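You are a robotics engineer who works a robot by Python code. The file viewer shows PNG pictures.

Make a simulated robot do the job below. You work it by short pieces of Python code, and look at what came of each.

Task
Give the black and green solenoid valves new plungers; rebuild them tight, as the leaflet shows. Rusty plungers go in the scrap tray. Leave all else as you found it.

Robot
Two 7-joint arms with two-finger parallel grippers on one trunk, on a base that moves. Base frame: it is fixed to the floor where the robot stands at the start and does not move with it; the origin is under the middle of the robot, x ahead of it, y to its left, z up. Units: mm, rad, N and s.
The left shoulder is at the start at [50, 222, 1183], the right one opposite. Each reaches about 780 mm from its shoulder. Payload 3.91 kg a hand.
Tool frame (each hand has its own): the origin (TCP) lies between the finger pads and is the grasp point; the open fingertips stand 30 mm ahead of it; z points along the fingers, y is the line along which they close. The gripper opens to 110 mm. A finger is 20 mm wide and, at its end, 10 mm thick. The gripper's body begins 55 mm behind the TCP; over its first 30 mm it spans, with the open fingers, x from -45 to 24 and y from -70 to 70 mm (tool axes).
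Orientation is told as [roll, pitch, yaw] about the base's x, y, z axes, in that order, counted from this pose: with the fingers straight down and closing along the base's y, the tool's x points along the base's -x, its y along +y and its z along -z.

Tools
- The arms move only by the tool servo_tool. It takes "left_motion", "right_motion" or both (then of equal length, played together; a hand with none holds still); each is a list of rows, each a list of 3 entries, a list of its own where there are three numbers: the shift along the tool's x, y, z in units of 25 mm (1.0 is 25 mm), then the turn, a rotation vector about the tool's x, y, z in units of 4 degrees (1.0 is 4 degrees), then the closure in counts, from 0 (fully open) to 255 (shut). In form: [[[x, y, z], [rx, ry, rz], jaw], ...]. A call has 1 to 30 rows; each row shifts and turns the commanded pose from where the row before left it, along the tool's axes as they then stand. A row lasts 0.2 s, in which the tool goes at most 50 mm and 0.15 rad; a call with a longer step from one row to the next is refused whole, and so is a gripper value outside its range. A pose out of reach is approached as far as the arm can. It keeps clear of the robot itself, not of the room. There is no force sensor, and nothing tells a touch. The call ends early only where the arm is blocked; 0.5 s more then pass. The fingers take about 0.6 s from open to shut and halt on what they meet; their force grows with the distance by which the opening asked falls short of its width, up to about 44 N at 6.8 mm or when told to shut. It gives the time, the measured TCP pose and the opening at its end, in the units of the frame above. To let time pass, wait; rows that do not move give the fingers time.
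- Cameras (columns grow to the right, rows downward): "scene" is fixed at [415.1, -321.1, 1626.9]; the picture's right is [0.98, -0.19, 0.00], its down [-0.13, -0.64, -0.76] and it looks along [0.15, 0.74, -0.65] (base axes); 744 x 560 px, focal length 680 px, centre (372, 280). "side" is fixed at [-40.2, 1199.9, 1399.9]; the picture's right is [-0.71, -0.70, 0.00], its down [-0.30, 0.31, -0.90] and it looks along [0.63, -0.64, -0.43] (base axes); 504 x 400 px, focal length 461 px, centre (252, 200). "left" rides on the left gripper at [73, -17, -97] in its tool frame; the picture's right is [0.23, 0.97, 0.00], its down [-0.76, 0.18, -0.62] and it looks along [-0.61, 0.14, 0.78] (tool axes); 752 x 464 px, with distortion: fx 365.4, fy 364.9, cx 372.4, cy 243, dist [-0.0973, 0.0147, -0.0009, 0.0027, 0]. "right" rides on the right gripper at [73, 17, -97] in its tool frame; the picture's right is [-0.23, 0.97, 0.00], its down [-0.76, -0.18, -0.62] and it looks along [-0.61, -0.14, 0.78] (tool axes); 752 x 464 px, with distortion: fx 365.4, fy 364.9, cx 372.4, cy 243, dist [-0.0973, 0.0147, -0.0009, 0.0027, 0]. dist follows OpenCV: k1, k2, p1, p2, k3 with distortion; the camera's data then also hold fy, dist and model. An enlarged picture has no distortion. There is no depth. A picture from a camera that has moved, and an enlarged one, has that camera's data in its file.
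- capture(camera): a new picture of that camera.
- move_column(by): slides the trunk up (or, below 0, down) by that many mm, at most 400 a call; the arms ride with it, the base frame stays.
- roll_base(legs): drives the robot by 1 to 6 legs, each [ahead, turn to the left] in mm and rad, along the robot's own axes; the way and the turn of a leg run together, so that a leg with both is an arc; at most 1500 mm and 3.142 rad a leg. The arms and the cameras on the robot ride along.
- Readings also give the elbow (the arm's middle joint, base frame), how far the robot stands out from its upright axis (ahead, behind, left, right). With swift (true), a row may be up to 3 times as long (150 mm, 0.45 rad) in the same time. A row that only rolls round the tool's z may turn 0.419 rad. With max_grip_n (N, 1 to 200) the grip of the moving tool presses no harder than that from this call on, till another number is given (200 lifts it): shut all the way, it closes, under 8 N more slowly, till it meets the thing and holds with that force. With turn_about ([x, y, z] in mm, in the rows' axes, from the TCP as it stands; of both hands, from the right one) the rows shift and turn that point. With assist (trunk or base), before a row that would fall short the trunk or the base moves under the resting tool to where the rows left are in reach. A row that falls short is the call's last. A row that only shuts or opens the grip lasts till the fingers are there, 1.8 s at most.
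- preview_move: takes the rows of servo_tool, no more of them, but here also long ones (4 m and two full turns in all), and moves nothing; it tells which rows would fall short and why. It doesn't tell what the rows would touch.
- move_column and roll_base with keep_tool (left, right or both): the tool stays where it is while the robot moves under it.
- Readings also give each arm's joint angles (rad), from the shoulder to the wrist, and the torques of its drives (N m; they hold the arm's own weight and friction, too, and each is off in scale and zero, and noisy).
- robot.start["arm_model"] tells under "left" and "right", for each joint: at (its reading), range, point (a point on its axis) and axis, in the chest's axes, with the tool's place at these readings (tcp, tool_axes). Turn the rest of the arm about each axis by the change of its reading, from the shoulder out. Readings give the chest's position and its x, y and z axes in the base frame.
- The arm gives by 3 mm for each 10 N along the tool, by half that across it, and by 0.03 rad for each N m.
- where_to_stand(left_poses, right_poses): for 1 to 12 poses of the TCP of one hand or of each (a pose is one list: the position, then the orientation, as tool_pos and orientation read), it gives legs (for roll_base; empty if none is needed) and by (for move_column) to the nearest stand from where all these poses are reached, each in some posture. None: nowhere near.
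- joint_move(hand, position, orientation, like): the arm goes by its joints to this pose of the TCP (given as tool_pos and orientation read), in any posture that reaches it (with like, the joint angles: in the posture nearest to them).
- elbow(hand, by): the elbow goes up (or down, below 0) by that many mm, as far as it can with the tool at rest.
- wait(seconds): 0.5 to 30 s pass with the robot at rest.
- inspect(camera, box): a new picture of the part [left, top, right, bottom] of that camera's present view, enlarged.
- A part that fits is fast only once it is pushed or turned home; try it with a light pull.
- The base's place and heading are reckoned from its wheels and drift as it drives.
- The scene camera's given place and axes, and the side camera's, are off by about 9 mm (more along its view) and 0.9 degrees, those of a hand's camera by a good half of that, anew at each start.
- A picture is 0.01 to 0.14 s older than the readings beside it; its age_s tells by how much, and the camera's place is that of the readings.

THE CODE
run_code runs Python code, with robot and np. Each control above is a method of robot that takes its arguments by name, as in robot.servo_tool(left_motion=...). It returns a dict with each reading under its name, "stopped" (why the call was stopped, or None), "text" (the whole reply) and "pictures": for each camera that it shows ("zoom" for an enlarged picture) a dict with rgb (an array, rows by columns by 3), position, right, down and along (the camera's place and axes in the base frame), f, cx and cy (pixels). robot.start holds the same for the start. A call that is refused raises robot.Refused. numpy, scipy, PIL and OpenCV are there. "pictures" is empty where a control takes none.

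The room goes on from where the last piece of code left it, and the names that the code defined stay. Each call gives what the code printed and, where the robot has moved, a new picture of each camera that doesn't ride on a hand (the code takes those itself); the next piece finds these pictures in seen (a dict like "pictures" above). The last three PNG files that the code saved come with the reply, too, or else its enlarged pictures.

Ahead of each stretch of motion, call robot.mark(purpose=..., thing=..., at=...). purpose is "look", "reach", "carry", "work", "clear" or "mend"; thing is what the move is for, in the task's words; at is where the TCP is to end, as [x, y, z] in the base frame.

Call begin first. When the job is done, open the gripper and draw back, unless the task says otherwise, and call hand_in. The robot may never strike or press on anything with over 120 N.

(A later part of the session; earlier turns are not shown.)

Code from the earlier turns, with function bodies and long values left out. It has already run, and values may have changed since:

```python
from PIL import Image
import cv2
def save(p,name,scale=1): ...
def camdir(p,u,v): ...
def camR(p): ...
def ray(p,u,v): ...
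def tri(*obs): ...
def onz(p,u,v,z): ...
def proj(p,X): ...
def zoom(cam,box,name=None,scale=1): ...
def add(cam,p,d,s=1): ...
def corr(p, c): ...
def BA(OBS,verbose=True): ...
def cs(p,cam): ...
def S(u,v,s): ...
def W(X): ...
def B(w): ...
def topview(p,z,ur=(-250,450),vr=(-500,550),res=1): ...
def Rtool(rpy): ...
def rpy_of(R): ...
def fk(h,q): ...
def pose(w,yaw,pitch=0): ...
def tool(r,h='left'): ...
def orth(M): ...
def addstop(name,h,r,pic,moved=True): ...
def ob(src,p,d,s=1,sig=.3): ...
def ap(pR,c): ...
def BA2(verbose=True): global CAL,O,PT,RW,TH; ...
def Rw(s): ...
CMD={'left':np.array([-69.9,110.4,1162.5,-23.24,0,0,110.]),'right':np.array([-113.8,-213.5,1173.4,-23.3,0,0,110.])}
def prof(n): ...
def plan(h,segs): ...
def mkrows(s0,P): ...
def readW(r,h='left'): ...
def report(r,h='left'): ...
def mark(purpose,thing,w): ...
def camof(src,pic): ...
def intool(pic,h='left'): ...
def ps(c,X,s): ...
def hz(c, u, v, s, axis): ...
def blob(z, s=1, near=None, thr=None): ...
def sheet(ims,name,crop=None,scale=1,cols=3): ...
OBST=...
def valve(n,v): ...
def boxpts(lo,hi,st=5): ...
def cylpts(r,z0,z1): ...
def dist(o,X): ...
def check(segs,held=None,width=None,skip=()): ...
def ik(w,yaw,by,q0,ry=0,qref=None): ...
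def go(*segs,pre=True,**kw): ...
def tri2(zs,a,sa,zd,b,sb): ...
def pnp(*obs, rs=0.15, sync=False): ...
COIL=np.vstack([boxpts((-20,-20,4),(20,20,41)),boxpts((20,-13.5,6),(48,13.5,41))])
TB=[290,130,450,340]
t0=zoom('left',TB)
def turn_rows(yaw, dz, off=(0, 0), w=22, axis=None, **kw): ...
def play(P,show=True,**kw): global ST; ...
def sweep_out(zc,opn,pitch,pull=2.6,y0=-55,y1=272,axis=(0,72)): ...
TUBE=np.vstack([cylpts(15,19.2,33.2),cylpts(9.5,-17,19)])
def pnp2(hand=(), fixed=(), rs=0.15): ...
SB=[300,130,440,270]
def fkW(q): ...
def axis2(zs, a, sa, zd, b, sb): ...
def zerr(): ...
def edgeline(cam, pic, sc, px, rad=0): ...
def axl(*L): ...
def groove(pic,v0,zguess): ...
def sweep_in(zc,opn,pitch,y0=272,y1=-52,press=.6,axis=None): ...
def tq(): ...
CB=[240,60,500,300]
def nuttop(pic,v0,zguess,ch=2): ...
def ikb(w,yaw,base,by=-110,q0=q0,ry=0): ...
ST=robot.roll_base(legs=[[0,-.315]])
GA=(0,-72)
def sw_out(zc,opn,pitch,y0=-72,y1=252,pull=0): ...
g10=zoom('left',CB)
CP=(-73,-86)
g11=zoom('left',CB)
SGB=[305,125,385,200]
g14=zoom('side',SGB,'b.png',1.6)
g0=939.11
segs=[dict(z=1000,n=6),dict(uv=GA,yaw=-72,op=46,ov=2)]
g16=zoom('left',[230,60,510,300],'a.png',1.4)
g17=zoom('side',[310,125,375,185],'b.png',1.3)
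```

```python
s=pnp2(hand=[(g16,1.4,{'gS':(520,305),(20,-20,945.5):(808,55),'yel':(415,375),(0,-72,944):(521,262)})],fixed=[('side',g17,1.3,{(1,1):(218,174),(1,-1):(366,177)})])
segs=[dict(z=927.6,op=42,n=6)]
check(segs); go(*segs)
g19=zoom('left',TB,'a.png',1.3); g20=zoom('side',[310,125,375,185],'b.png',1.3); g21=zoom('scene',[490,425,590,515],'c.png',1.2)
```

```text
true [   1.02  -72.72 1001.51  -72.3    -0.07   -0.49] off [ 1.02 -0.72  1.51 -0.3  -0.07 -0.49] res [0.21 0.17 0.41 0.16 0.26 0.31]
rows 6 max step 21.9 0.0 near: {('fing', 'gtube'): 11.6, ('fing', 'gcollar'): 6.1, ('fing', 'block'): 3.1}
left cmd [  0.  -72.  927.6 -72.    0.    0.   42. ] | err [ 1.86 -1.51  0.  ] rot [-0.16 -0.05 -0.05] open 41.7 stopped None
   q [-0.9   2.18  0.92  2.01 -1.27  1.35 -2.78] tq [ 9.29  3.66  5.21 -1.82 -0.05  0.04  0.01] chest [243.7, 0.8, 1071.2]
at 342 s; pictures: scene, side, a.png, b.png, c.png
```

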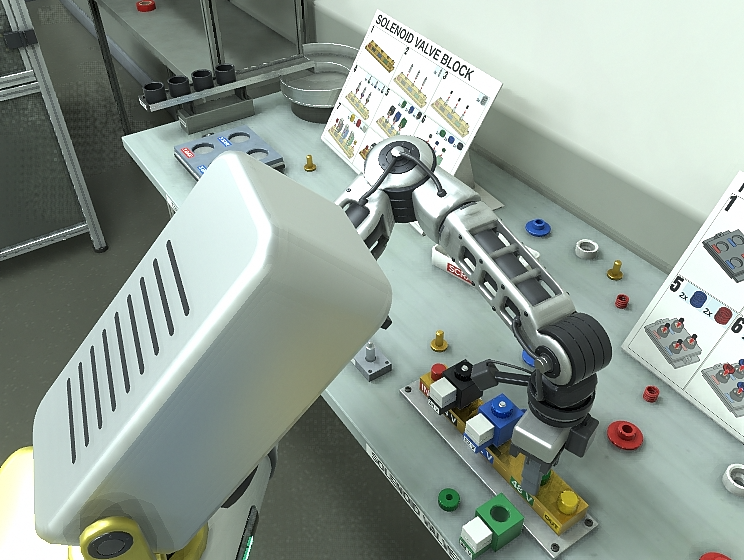

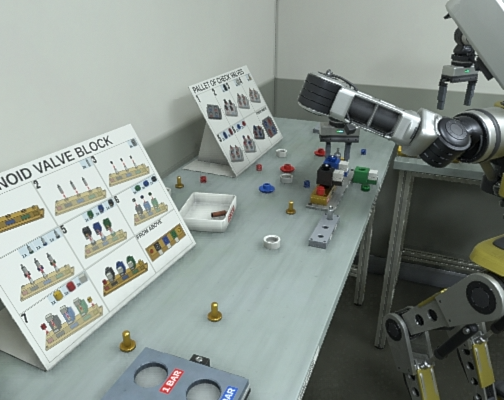

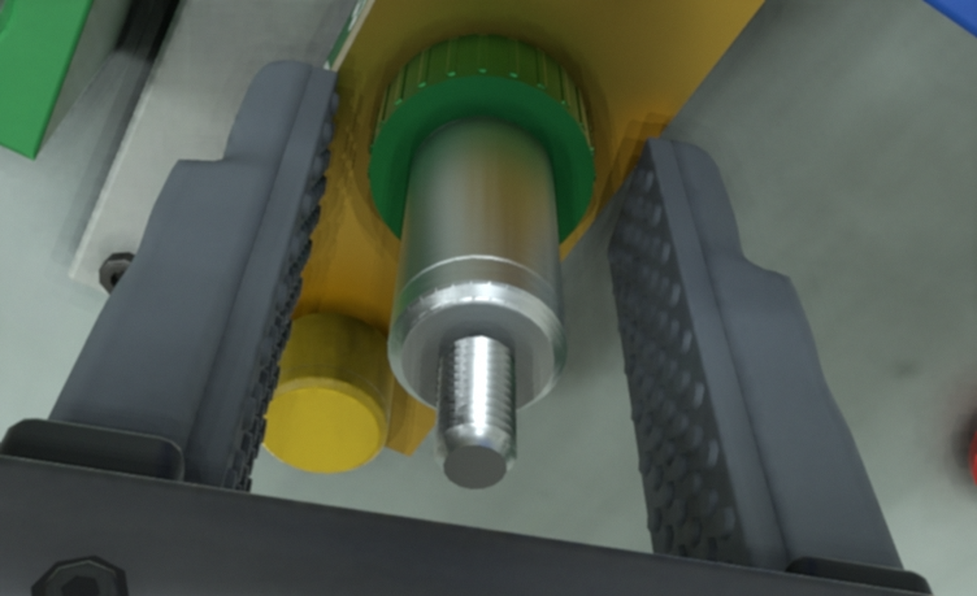

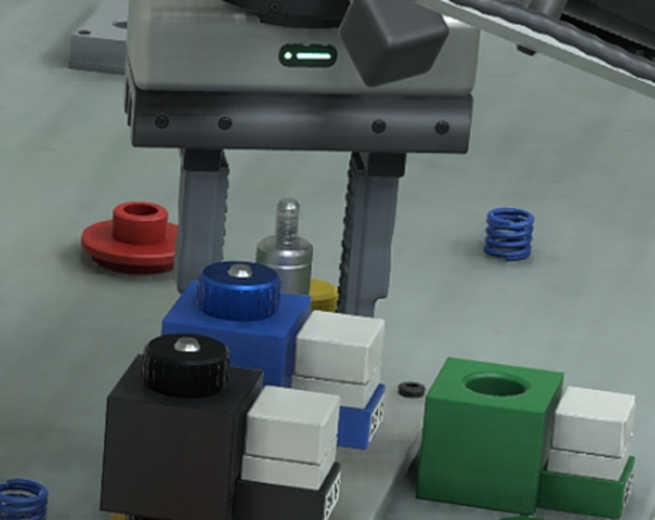

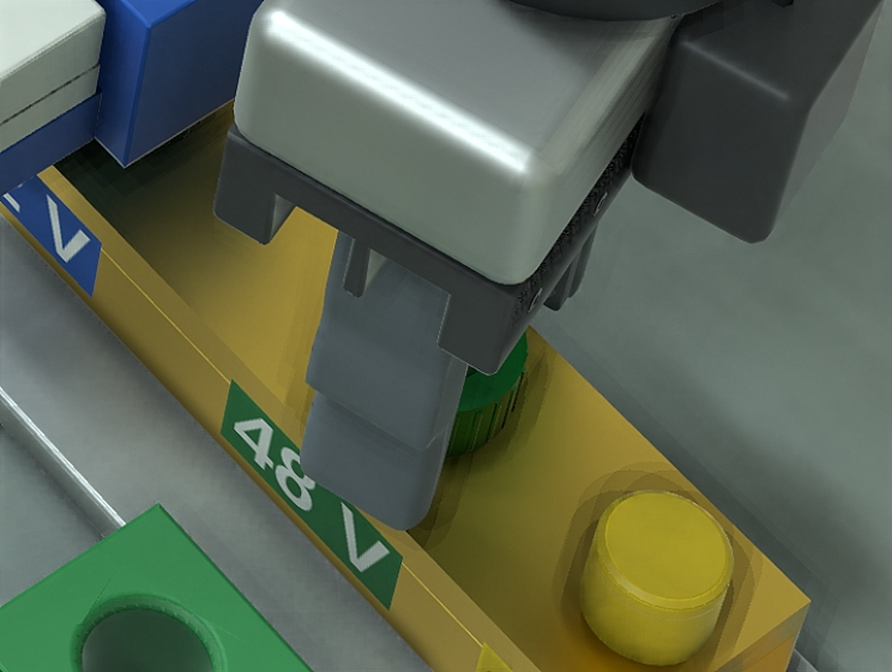

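```python
s=pnp2(hand=[(g19,1.3,{'gS':(474,466),'yel':(324,428),(0,-72,908.5):(483,168),(0,-72,944):(477,358)})])
sheet([t0,g19],'a.png',cols=2)
```

```text
true [  2.19 -76.77 927.45 -72.26  -0.14  -0.48] off [ 2.19 -4.77 -0.15 -0.26 -0.14 -0.48] res [0.53 0.91 0.75 0.66]
at 342 s; pictures: a.png
```

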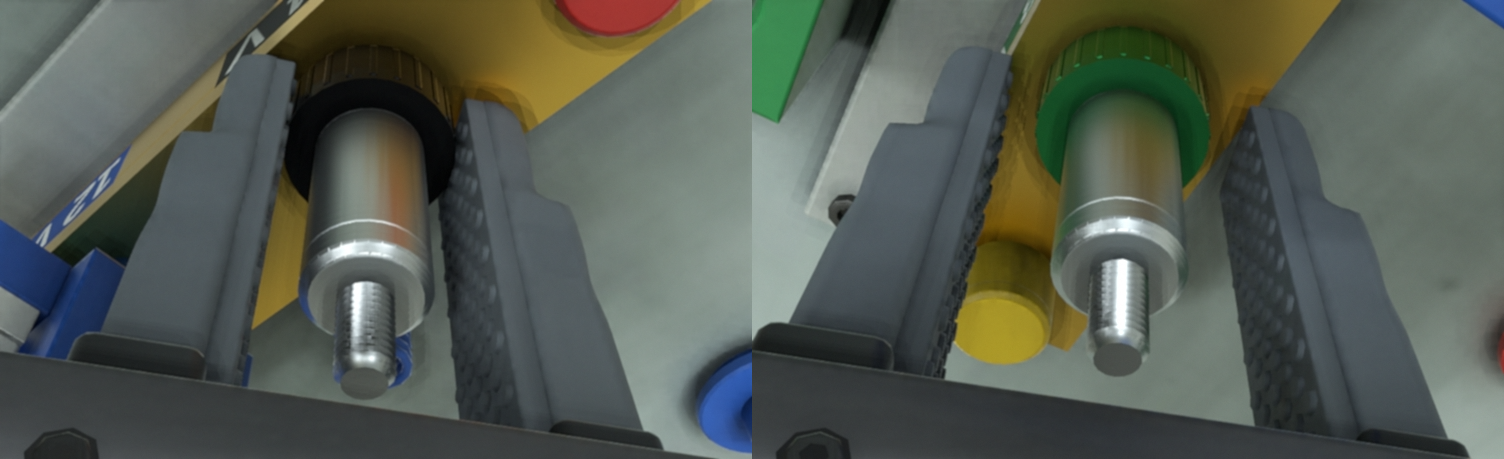

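```python
def overlay(cam,pic,s,name,sc=1.2,op=None,col=(255,0,0),im=None):
    c=camof(cam,pic); R=Rw(s); op=op or ST['left_opening']; fg=CAL['fg']
    if im is None: im=np.array(Image.fromarray(pic['rgb']).resize((int(pic['rgb'].shape[1]*sc),int(pic['rgb'].shape[0]*sc)),Image.LANCZOS))
    for sy in (1,-1):
        for sx in (1,-1):
            for yy in (op/2+fg[1],):
                a=ps(c,s[:3]+R@np.array([sx*fg[0],sy*yy,fg[2]]),sc); b=ps(c,s[:3]+R@np.array([sx*fg[0],sy*yy,-20]),sc)
                cv2.line(im,tuple(np.round(a).astype(int)),tuple(np.round(b).astype(int)),col,1)
    Image.fromarray(im).save(name); return im
im=overlay('scene',g21,np.r_[s,0],'a.png'); overlay('scene',g21,CMD['left'],'a.png',col=(255,255,0),im=im)
for pic,sc,pts in ((t0,1,{'stud':(365,382),'sh':(366,293),'col':(370,148)}),(g19,1.3,{'stud':(474,466),'sh':(477,358),'col':(483,168)})):
    c=intool(pic)
    for k,p in pts.items():
        o,d=ray(c,*S(*p,sc)); zt=927.6-{'stud':959.6,'sh':944,'col':908.5}[k]; print(k,o+d*(zt-o[2])/d[2])
```

```text
stud [  0.42   0.1  -32.  ]
sh [  0.93  -0.16 -16.4 ]
col [ 2.36 -0.41 19.1 ]
stud [  4.46  -0.82 -32.  ]
sh [  4.07  -0.73 -16.4 ]
col [ 6.02 -0.96 19.1 ]
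at 342 s; pictures: a.png
```

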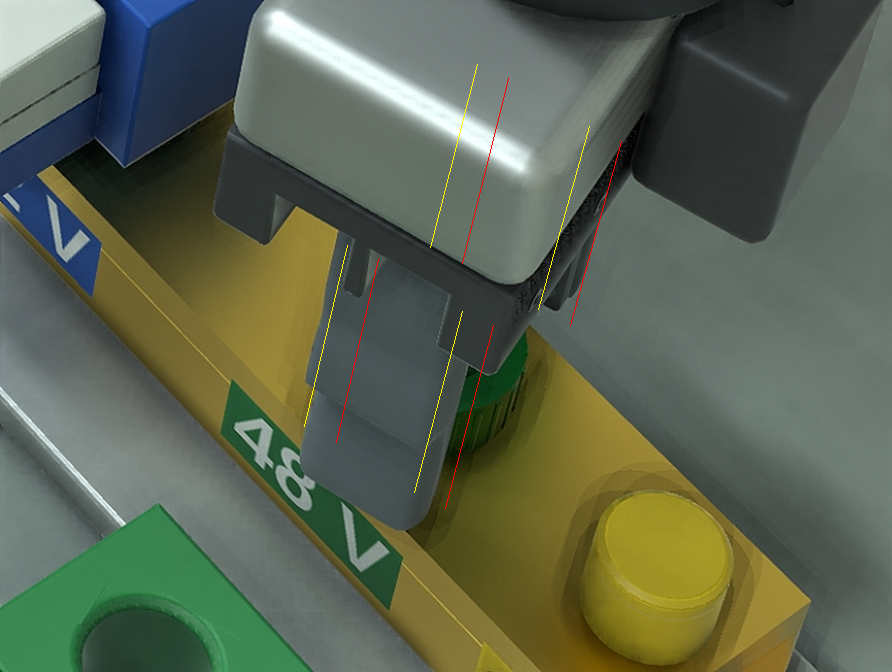

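```python
CMD['left'][:2]=[1.3,-74.8]
go(dict(uv=GA,op=36,n=2),dict(op=0,n=1)); print(zerr())
g22=zoom('left',TB); sheet([t0,g22],'a.png',cols=2); print(groove(zoom('side',SGB,'b.png',1.2),-72,939.2))
```

```text
left cmd [  0.  -72.  927.6 -72.    0.    0.    0. ] | err [0.03 1.33 0.6 ] rot [-0.   -0.18  0.01] open 28.4 stopped None
   q [-0.9   2.16  0.91  2.03 -1.28  1.35 -2.78] tq [ 9.39  4.07  5.19 -1.48  0.19 -0.02  0.03] chest [243.8, 0.9, 1071.2]
(0.6, 1.62)
939.11
at 343 s; pictures: scene, side, a.png, b.png
```

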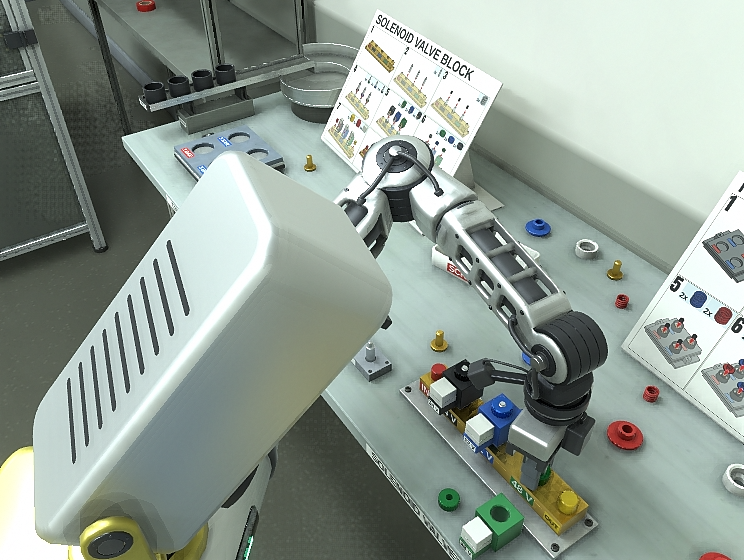

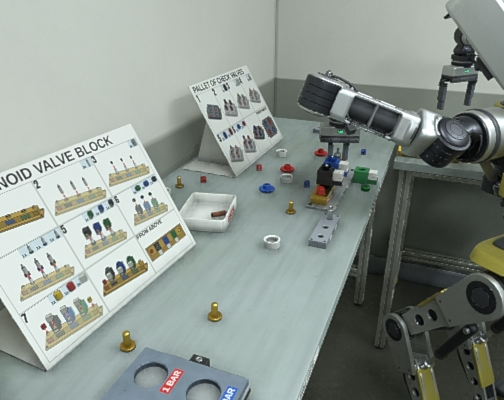

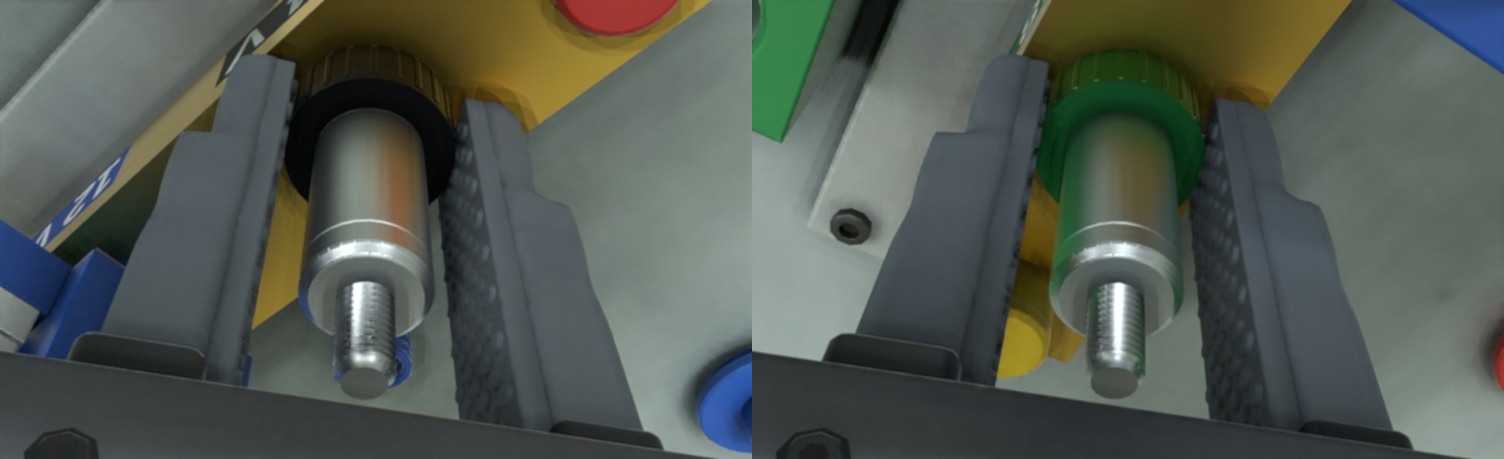

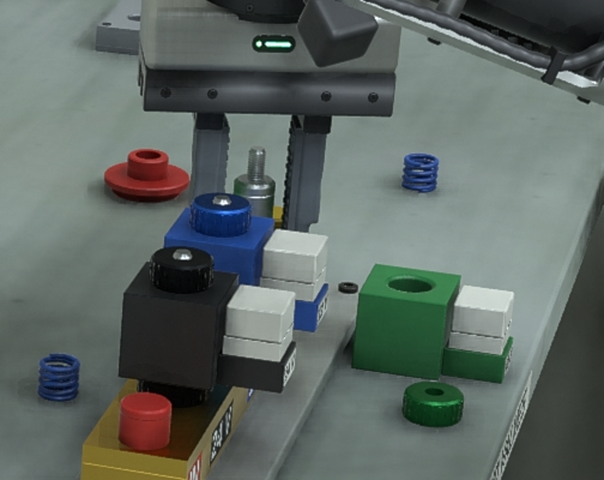

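```python
mark('work','tube of the green solenoid valve',(0,-72,929))
go(dict(yaw=252,dz=1.5*324/360,w=23)); tq()
g23=zoom('left',TB); sheet([g22,g23],'a.png',cols=2); print(groove(zoom('side',SGB,'b.png',1.2),-72,940.3)-g0)
```

```text
left cmd [  0.   -72.   928.95 252.     0.     0.     0.  ] | err [ 0.79  1.34 -0.45] rot [-0.29 -0.15 -0.03] open 28.4 stopped None
   q [-0.59  2.4   0.48  2.03 -1.05  1.07  2.74] tq [ 9.36  4.22  3.31 -1.92  0.1   0.62  0.07] chest [243.9, 0.5, 1071.1]
yaw 252.0 tq7 0.07 lag -0.03 open 28.4 z (-0.45, 2.15) tq56 [0.1, 0.62]
1.2200000000000273
at 347 s; pictures: scene, side, a.png, b.png
```

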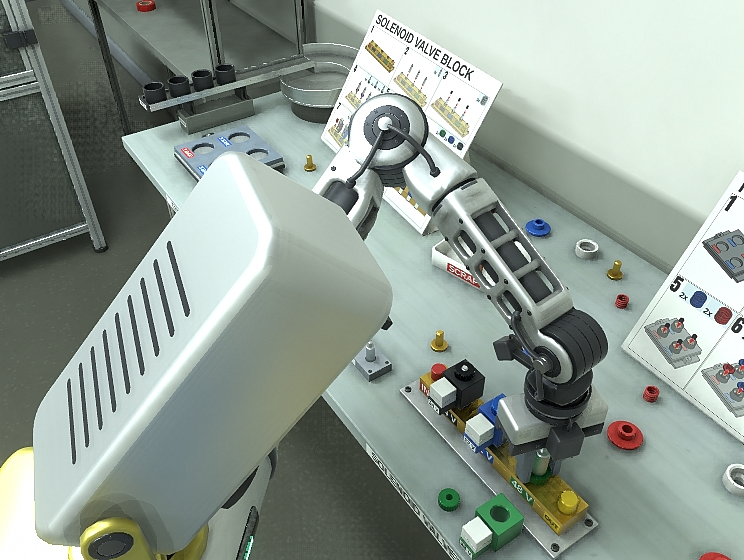

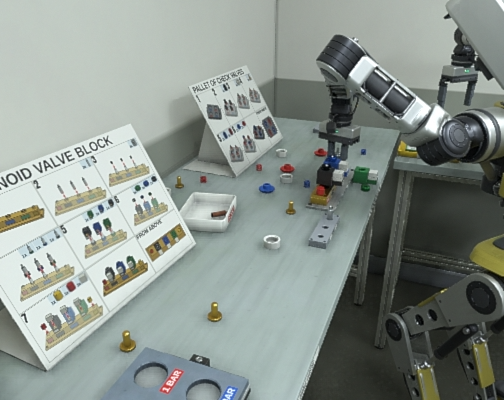

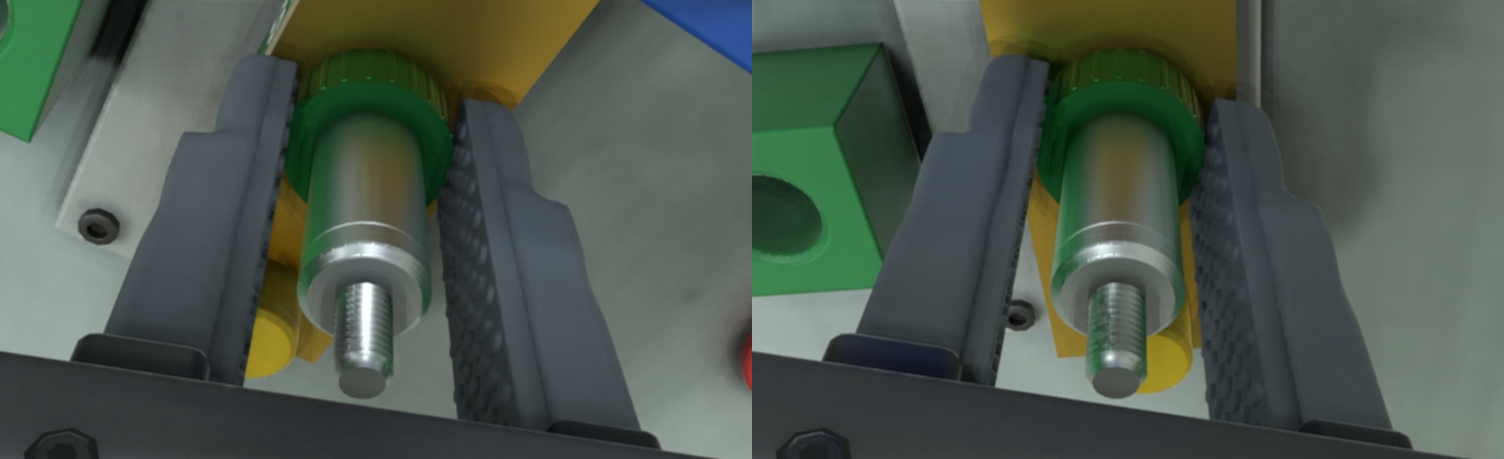

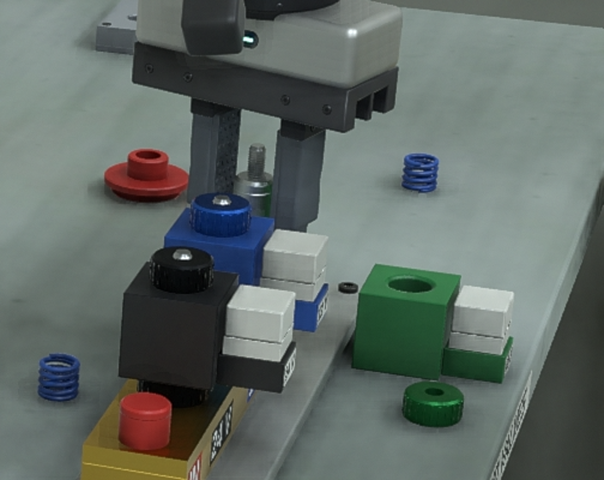

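```python
mark('work','tube of the green solenoid valve',(0,-72,931.3))
ims=[]
for k in (1,2):
    ims+=sw_out(927.3+1.35*k,39,1.5); print(groove(zoom('side',SGB),-72,g0+1.35*(k+1))-g0)
sheet(ims,'a.png',cols=2)
```

```text
z errs 0.8 1.64 open 28.8 28.8 tq [9.41, 4.38, 3.76, -1.57, 0.34, 0.29, 0.09] q [-0.597, 2.391, 0.494, 2.028, -1.052, 1.082, 2.749]
2.6100000000000136
z errs 0.85 0.48 open 29.1 29.1 tq [9.28, 4.5, 4.66, -1.69, 0.65, -0.23, 0.09] q [-0.604, 2.379, 0.506, 2.028, -1.063, 1.094, 2.754]
4.069999999999936
at 365 s; pictures: scene, side, a.png
```

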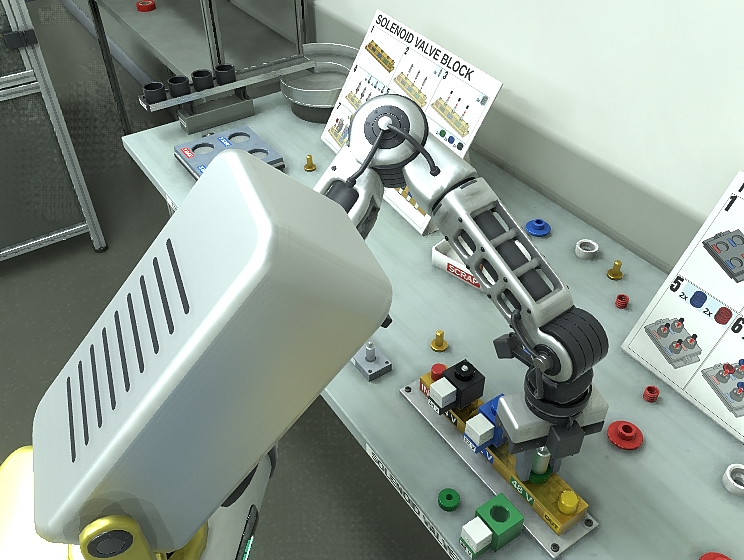

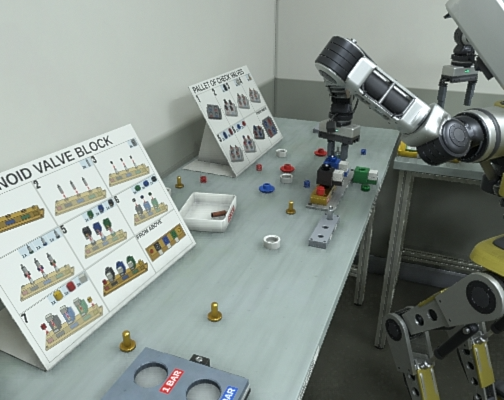

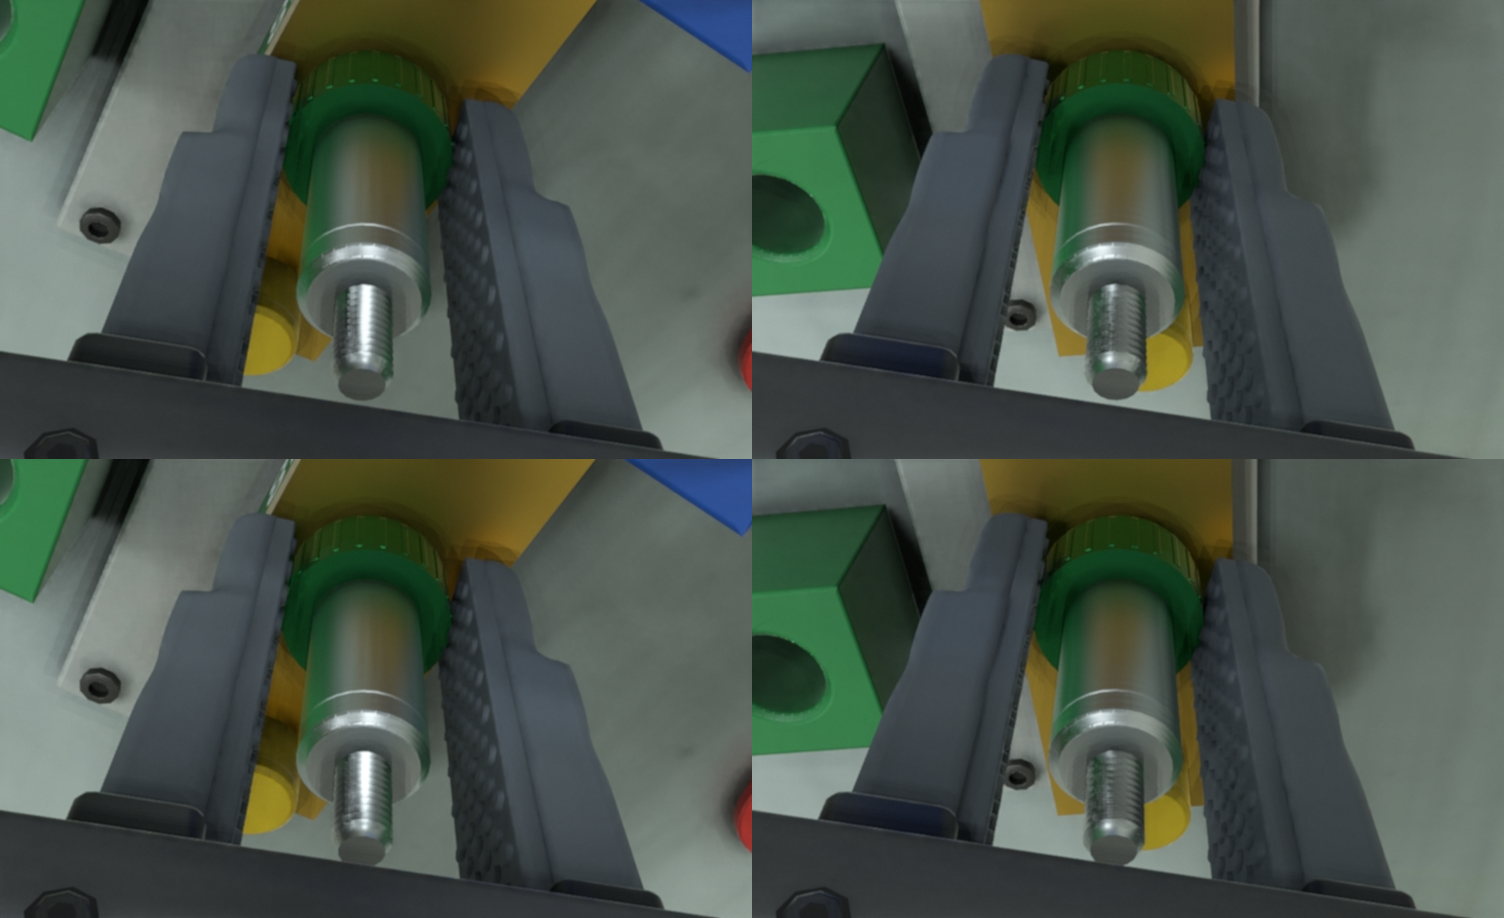

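```python
mark('work','tube of the green solenoid valve',(0,-72,934.5))
go(dict(op=39,z=931.3,n=2),dict(yaw=30,w=23)); print(zerr())
g24=zoom('left',TB); sheet([t0,g24],'a.png',cols=2); g25=zoom('scene',[490,425,590,515],'c.png',1.2)
```

```text
left cmd [  0.  -72.  931.3  30.    0.    0.   39. ] | err [ 0.58  1.86 -0.5 ] rot [ 0.  0. -0.] open 39.3 stopped None
   q [-0.84  2.18  0.85  2.03 -1.25  1.33 -1.01] tq [ 8.9   3.28  5.32 -1.74 -0.09  0.07  0.01] chest [244.8, -0.4, 1071.4]
(-0.5, 1.8)
at 369 s; pictures: scene, side, a.png, c.png
```

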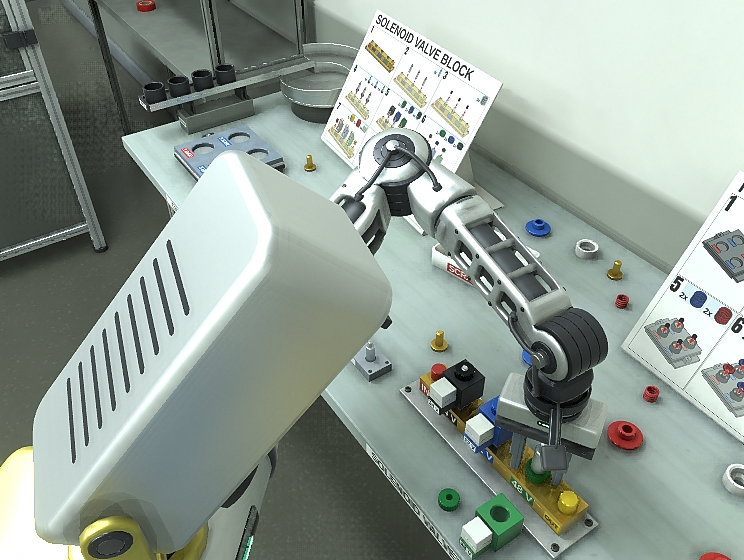

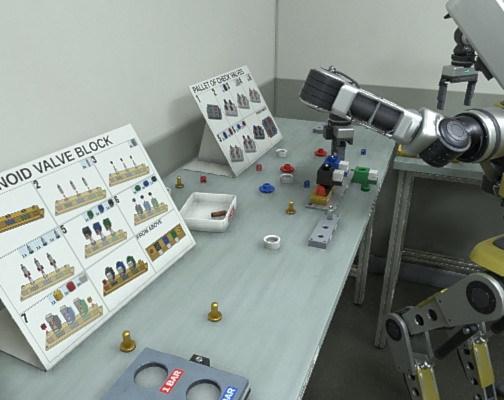

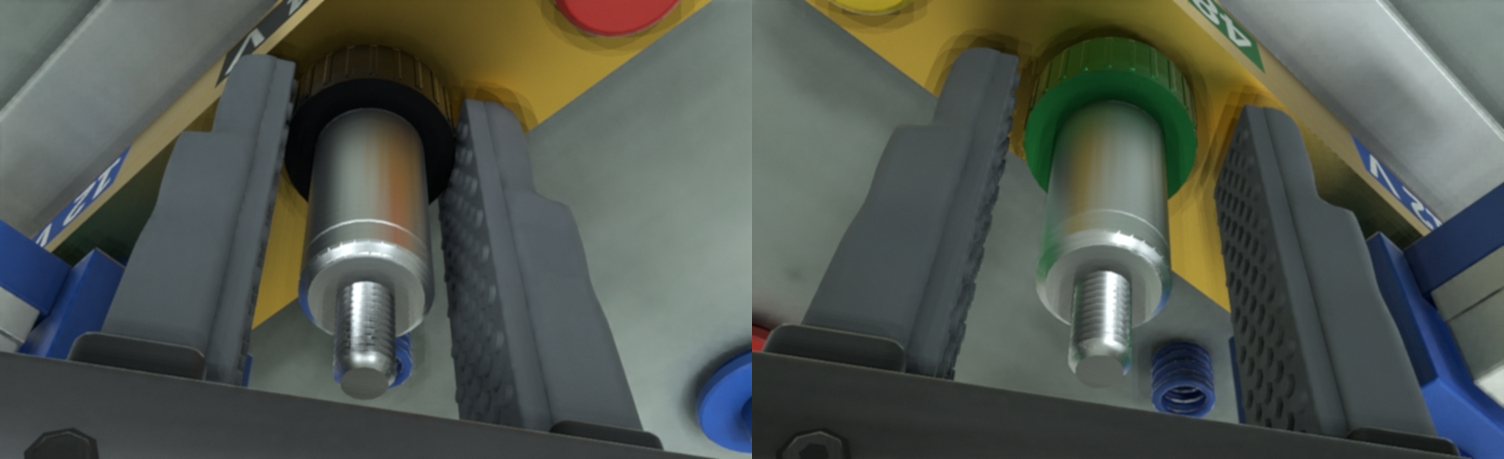

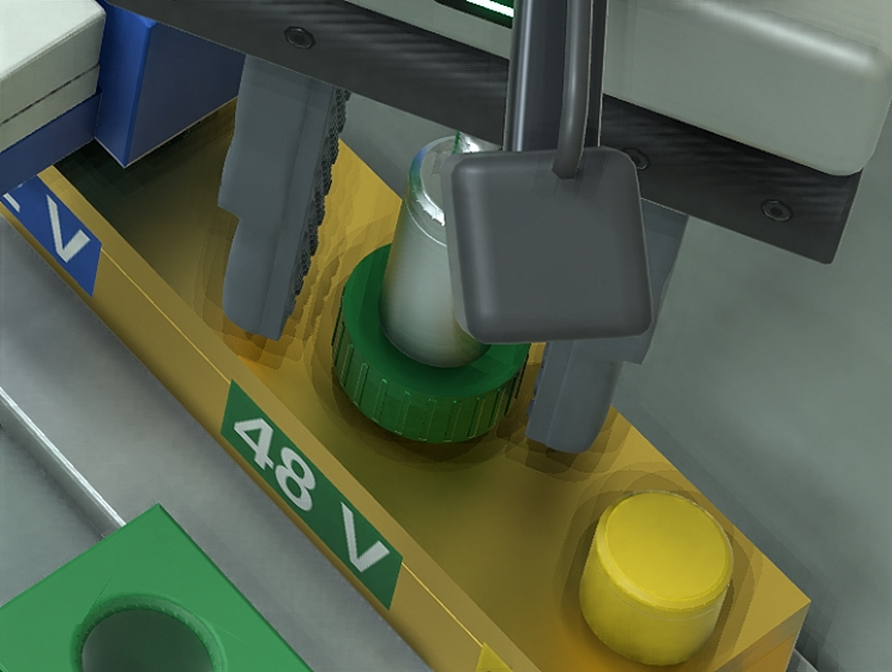

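```python
def tube_off(pic,px,sc=1,zt=-32.0):
    c=intool(pic); o,d=ray(c,*S(*px,sc)); P=o+d*(zt-o[2])/d[2]; return P
P=tube_off(g24,(348,371))-tube_off(t0,(365,382)); w=Rw(CMD['left'])@P; print(P,w)
CMD['left'][:2]-=w[:2]
go(dict(uv=GA,n=2),dict(op=0,n=1),show=False); e0=zerr(); ga=zoom('left',TB)
go(dict(yaw=180,dz=1.5*150/360,w=23),dict(dz=2.6,n=3,ov=3)); print(e0,zerr())
gb=zoom('left',TB); sheet([ga,gb],'a.png',cols=2); print(groove(zoom('side',SGB,'b.png',1.2),-72,g0+6.8)-g0)
```

```text
[ 1.46 -2.4   0.  ] [-0.06 -2.81  0.  ]
left cmd [  0.   -72.   934.52 180.     0.     0.     0.  ] | err [-1.   -1.59  0.27] rot [ 0.23 -0.06  0.01] open 28.5 stopped None
   q [-0.64  2.35  0.57  2.02 -1.09  1.15  1.52] tq [ 9.63  3.62  4.86 -2.66 -0.02  0.03 -0.01] chest [244.1, 0.2, 1071.9]
(0.0, 2.01) (0.27, 2.3)
5.460000000000036
at 372 s; pictures: scene, side, a.png, b.png
```

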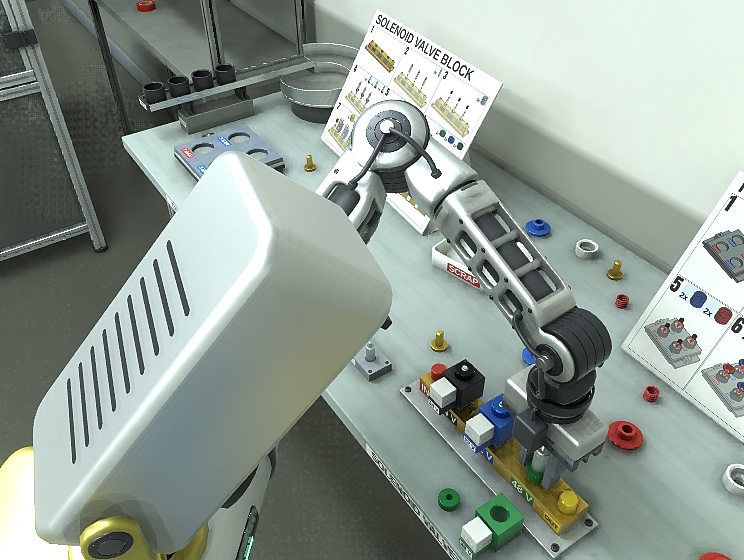

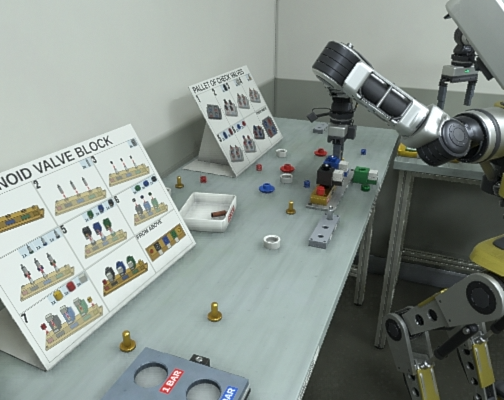

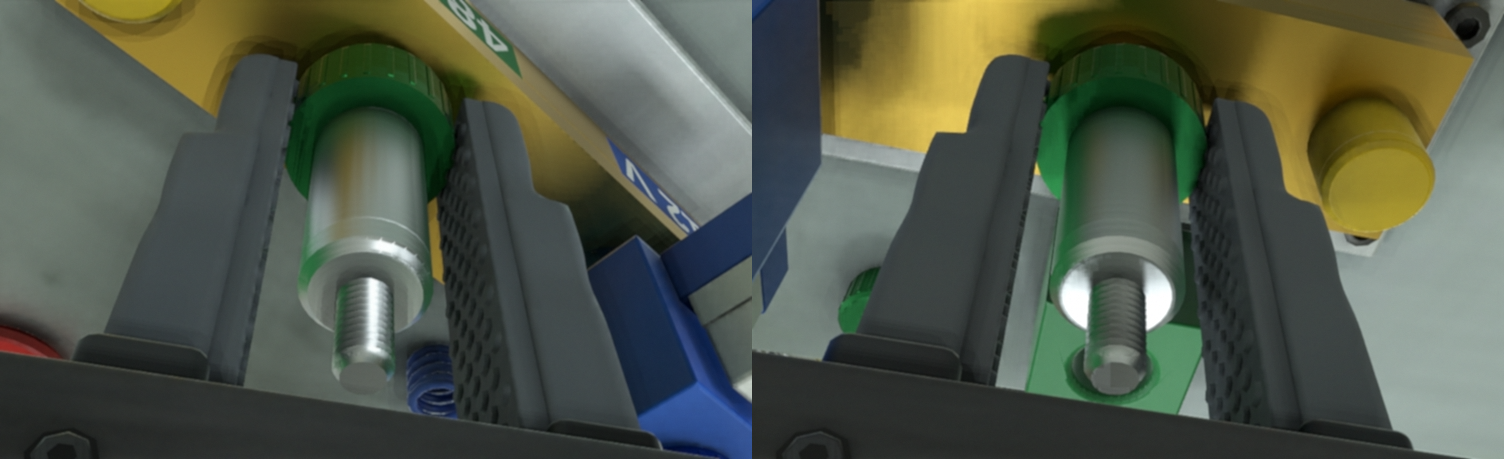

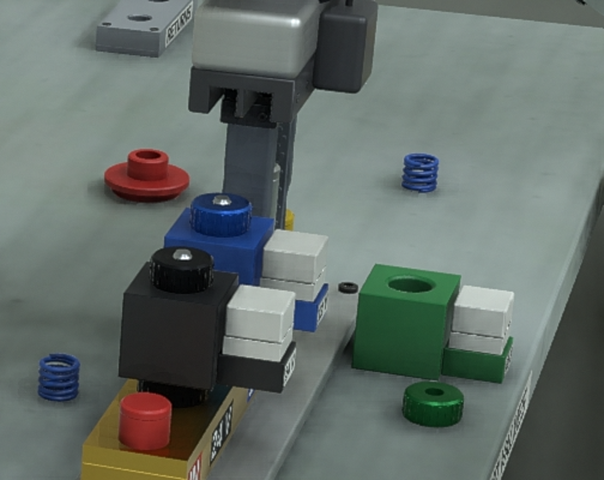

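```python
TP=(82,-60)
mark('carry','tube of the green solenoid valve',(*TP,894.5))
go(dict(z=992,n=9)); print(zerr())
g26=zoom('scene',[490,425,590,515],'c.png',1.2); g27=zoom('side',SGB,'b.png',1.2); g28=zoom('left',[230,60,510,340],'a.png',1.2)
```

```text
left cmd [  0. -72. 992. 180.   0.   0.   0.] | err [-0.82 -1.67 -0.1 ] rot [-0.   -0.17 -0.28] open 28.5 stopped None
   q [-0.52  2.35  0.62  1.96 -0.97  1.29  1.46] tq [ 8.94  3.75  4.61 -3.41 -0.01  0.08  0.  ] chest [244.1, 0.4, 1071.9]
(-0.1, 2.29)
at 374 s; pictures: scene, side, c.png, b.png, a.png
```

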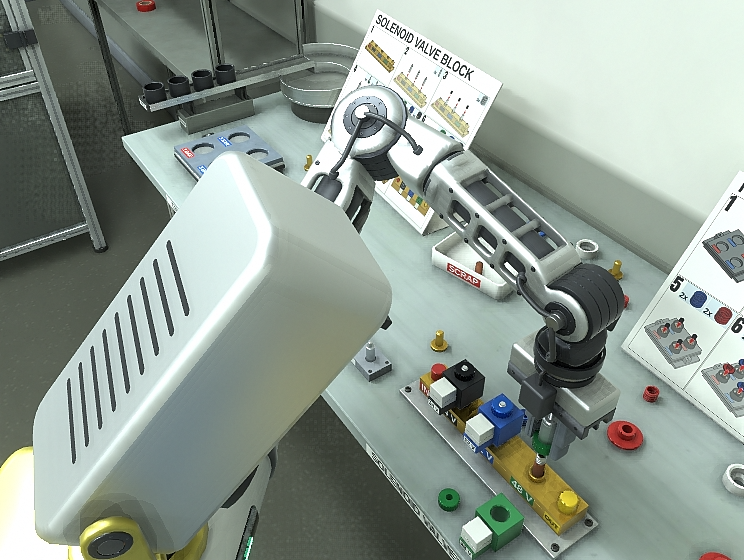

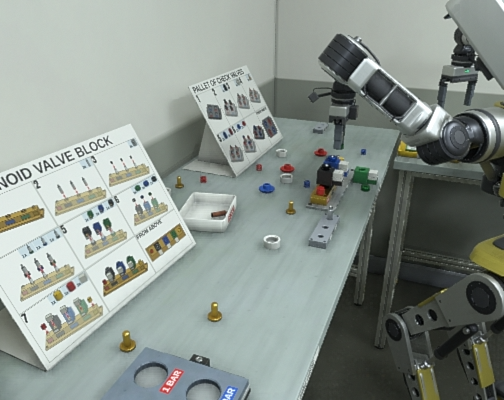

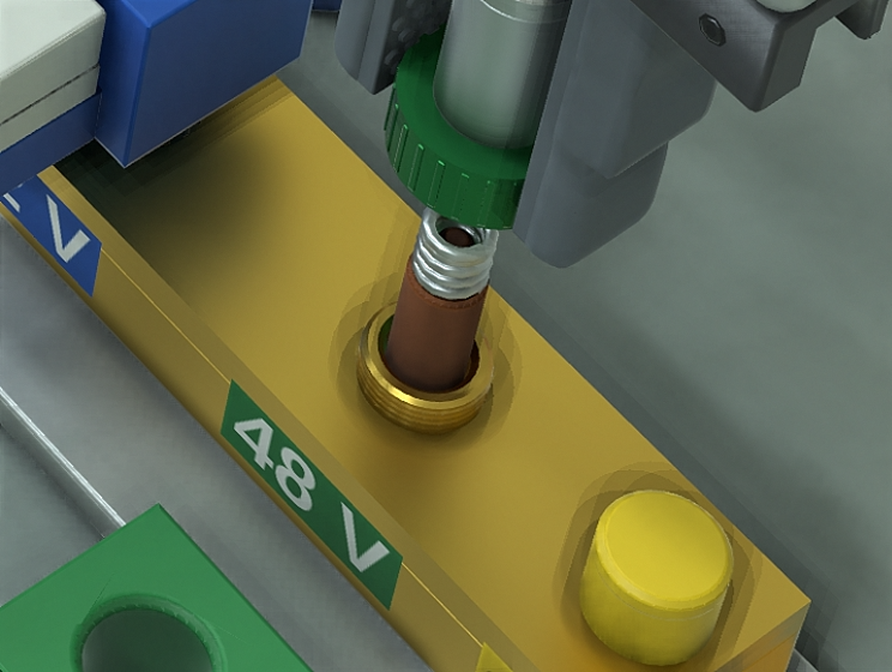

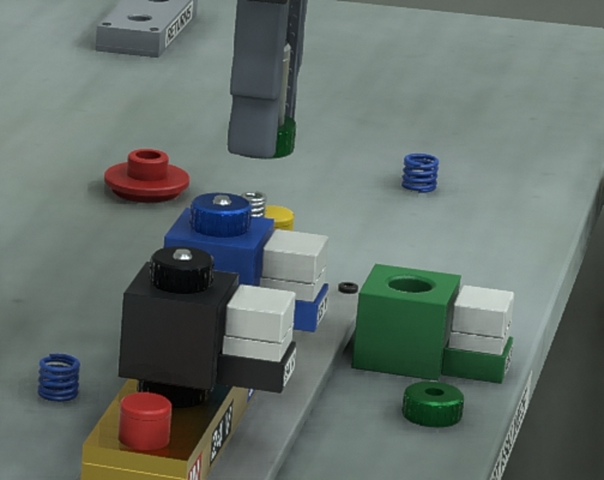

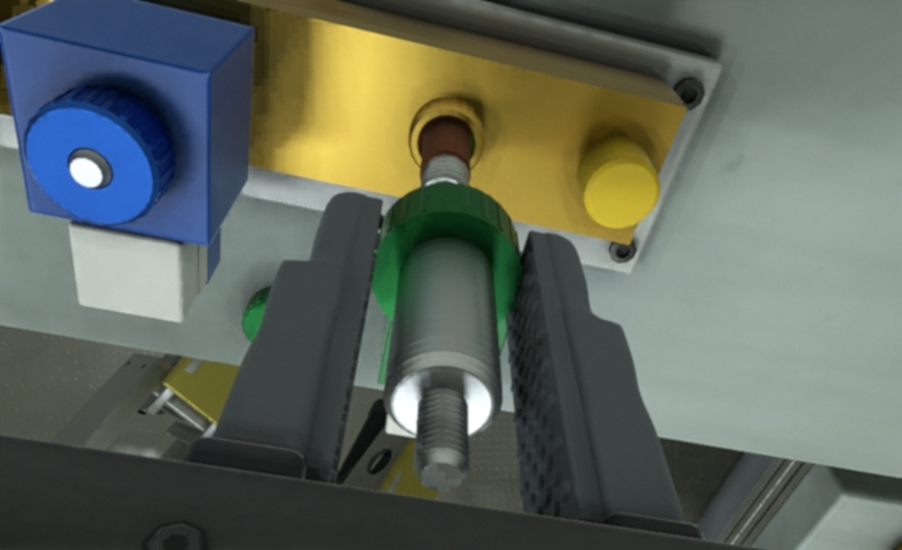

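```python
for k in ('gtube','gcollar'): OBST.pop(k,None)
OBST['gboss']=('c',GA,10.7,902); OBST['gpl']=('c',GA,6.5,937); OBST['rdisc']=('c',(160,-80),33,885)
segs=[dict(uv=TP,n=5),dict(z=899,n=6,ov=2),dict(z=893.9,n=3,ov=1)]
check(segs,held=TUBE,width=29)
go(*segs); print(zerr())
g29=zoom('scene',[520,390,640,490],'c.png',1.2); g30=zoom('side',[290,135,370,210],'b.png',1.2)
```

```text
rows 11 max step 32.0 0.0 near: {}
left cmd [ 82.  -60.  893.9 180.    0.    0.    0. ] | err [-0.42  1.06  0.3 ] rot [ 0.06 -0.17 -0.16] open 28.5 stopped None
   q [-0.81  2.3   0.55  1.76 -1.14  1.12  1.28] tq [10.92  3.92  4.82 -2.22 -0.1  -0.02  0.02] chest [245.3, 0.4, 1071.9]
(0.3, 1.24)
at 376 s; pictures: scene, side, c.png, b.png
```

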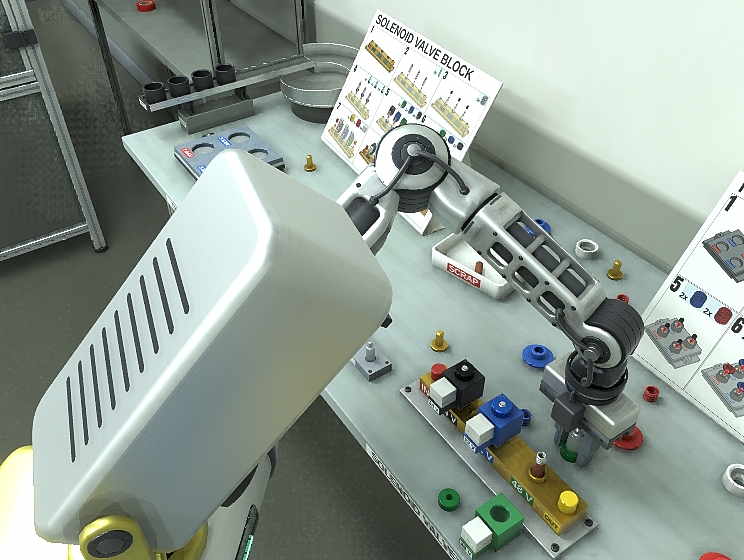

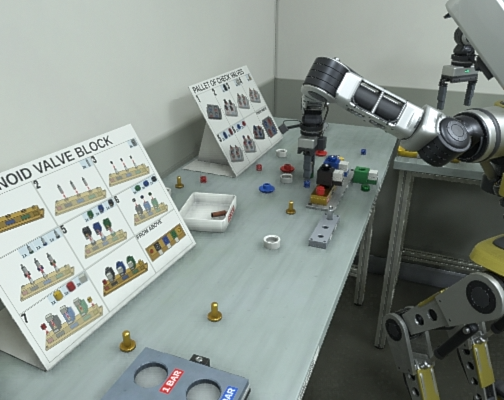

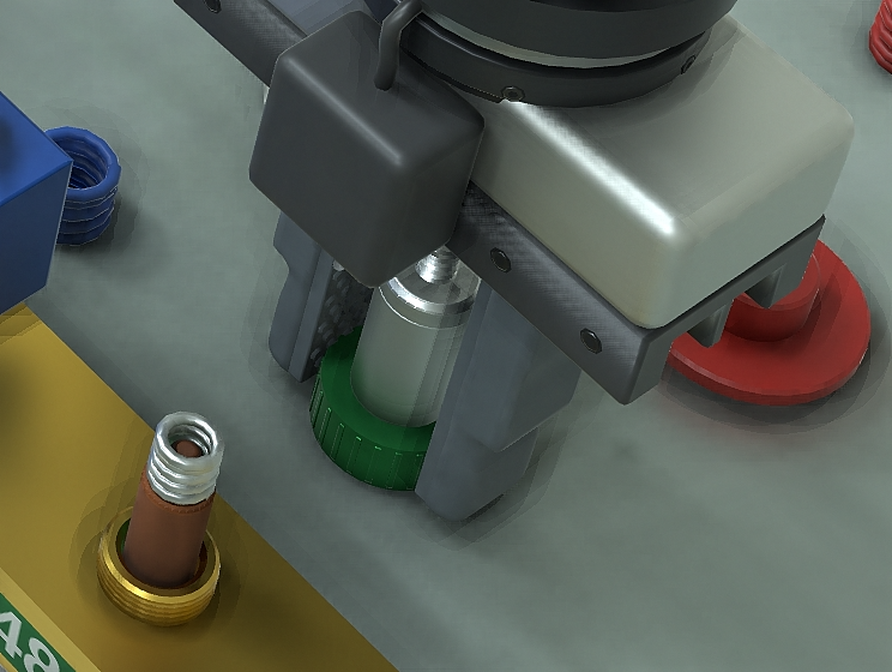

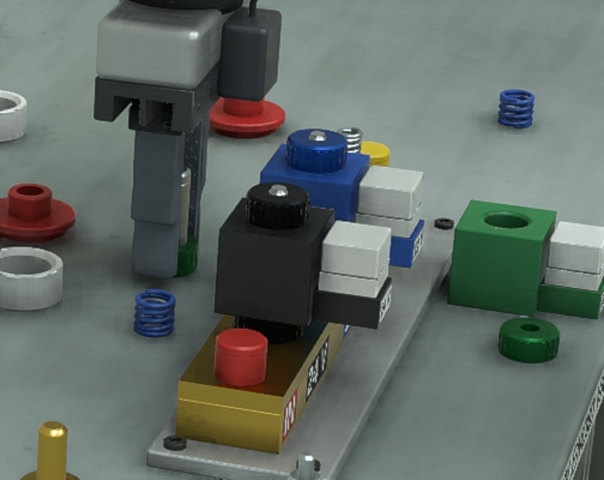

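```python
X=tri2(g29,(186,436),1.2,g30,(349,132),1.2); print(onz(camof('scene',g29),*S(186,436,1.2),936.5))
mark('clear','tube of the green solenoid valve',(*TP,965))
go(dict(op=46,n=1),show=False)
OBST['ptube']=('c',TP,9.4,927); OBST['pcollar']=('c',TP,15,875)
segs=[dict(z=985,n=7),dict(uv=GA,yaw=70,op=30,ov=2)]
check(segs)
mark('reach','spring of the green solenoid valve',(0,-72,957.4))
go(*segs)
g31=zoom('left',SB,'a.png',1.2); g32=zoom('scene',[505,410,580,490],'c.png',1.2); g33=zoom('side',[315,130,365,180],'b.png',1.4)
```

```text
tri [  0.15 -71.25 936.47] [0.04 0.04]
[  0.09 -71.27 936.5 ]
rows 22 max step 22.8 7.9 near: {('fing', 'pcollar'): 8.1}
left cmd [  0. -72. 985.  70.   0.   0.  30.] | err [-0.09 -1.76  1.7 ] rot [ 0.16 -0.24 -0.24] open 30.6 stopped None
   q [-0.72  2.22  0.88  1.97 -1.12  1.43 -0.36] tq [ 9.72  3.53  4.84 -2.23 -0.05  0.01  0.08] chest [245.2, 0.3, 1071.8]
at 382 s; pictures: scene, side, a.png, c.png, b.png
```

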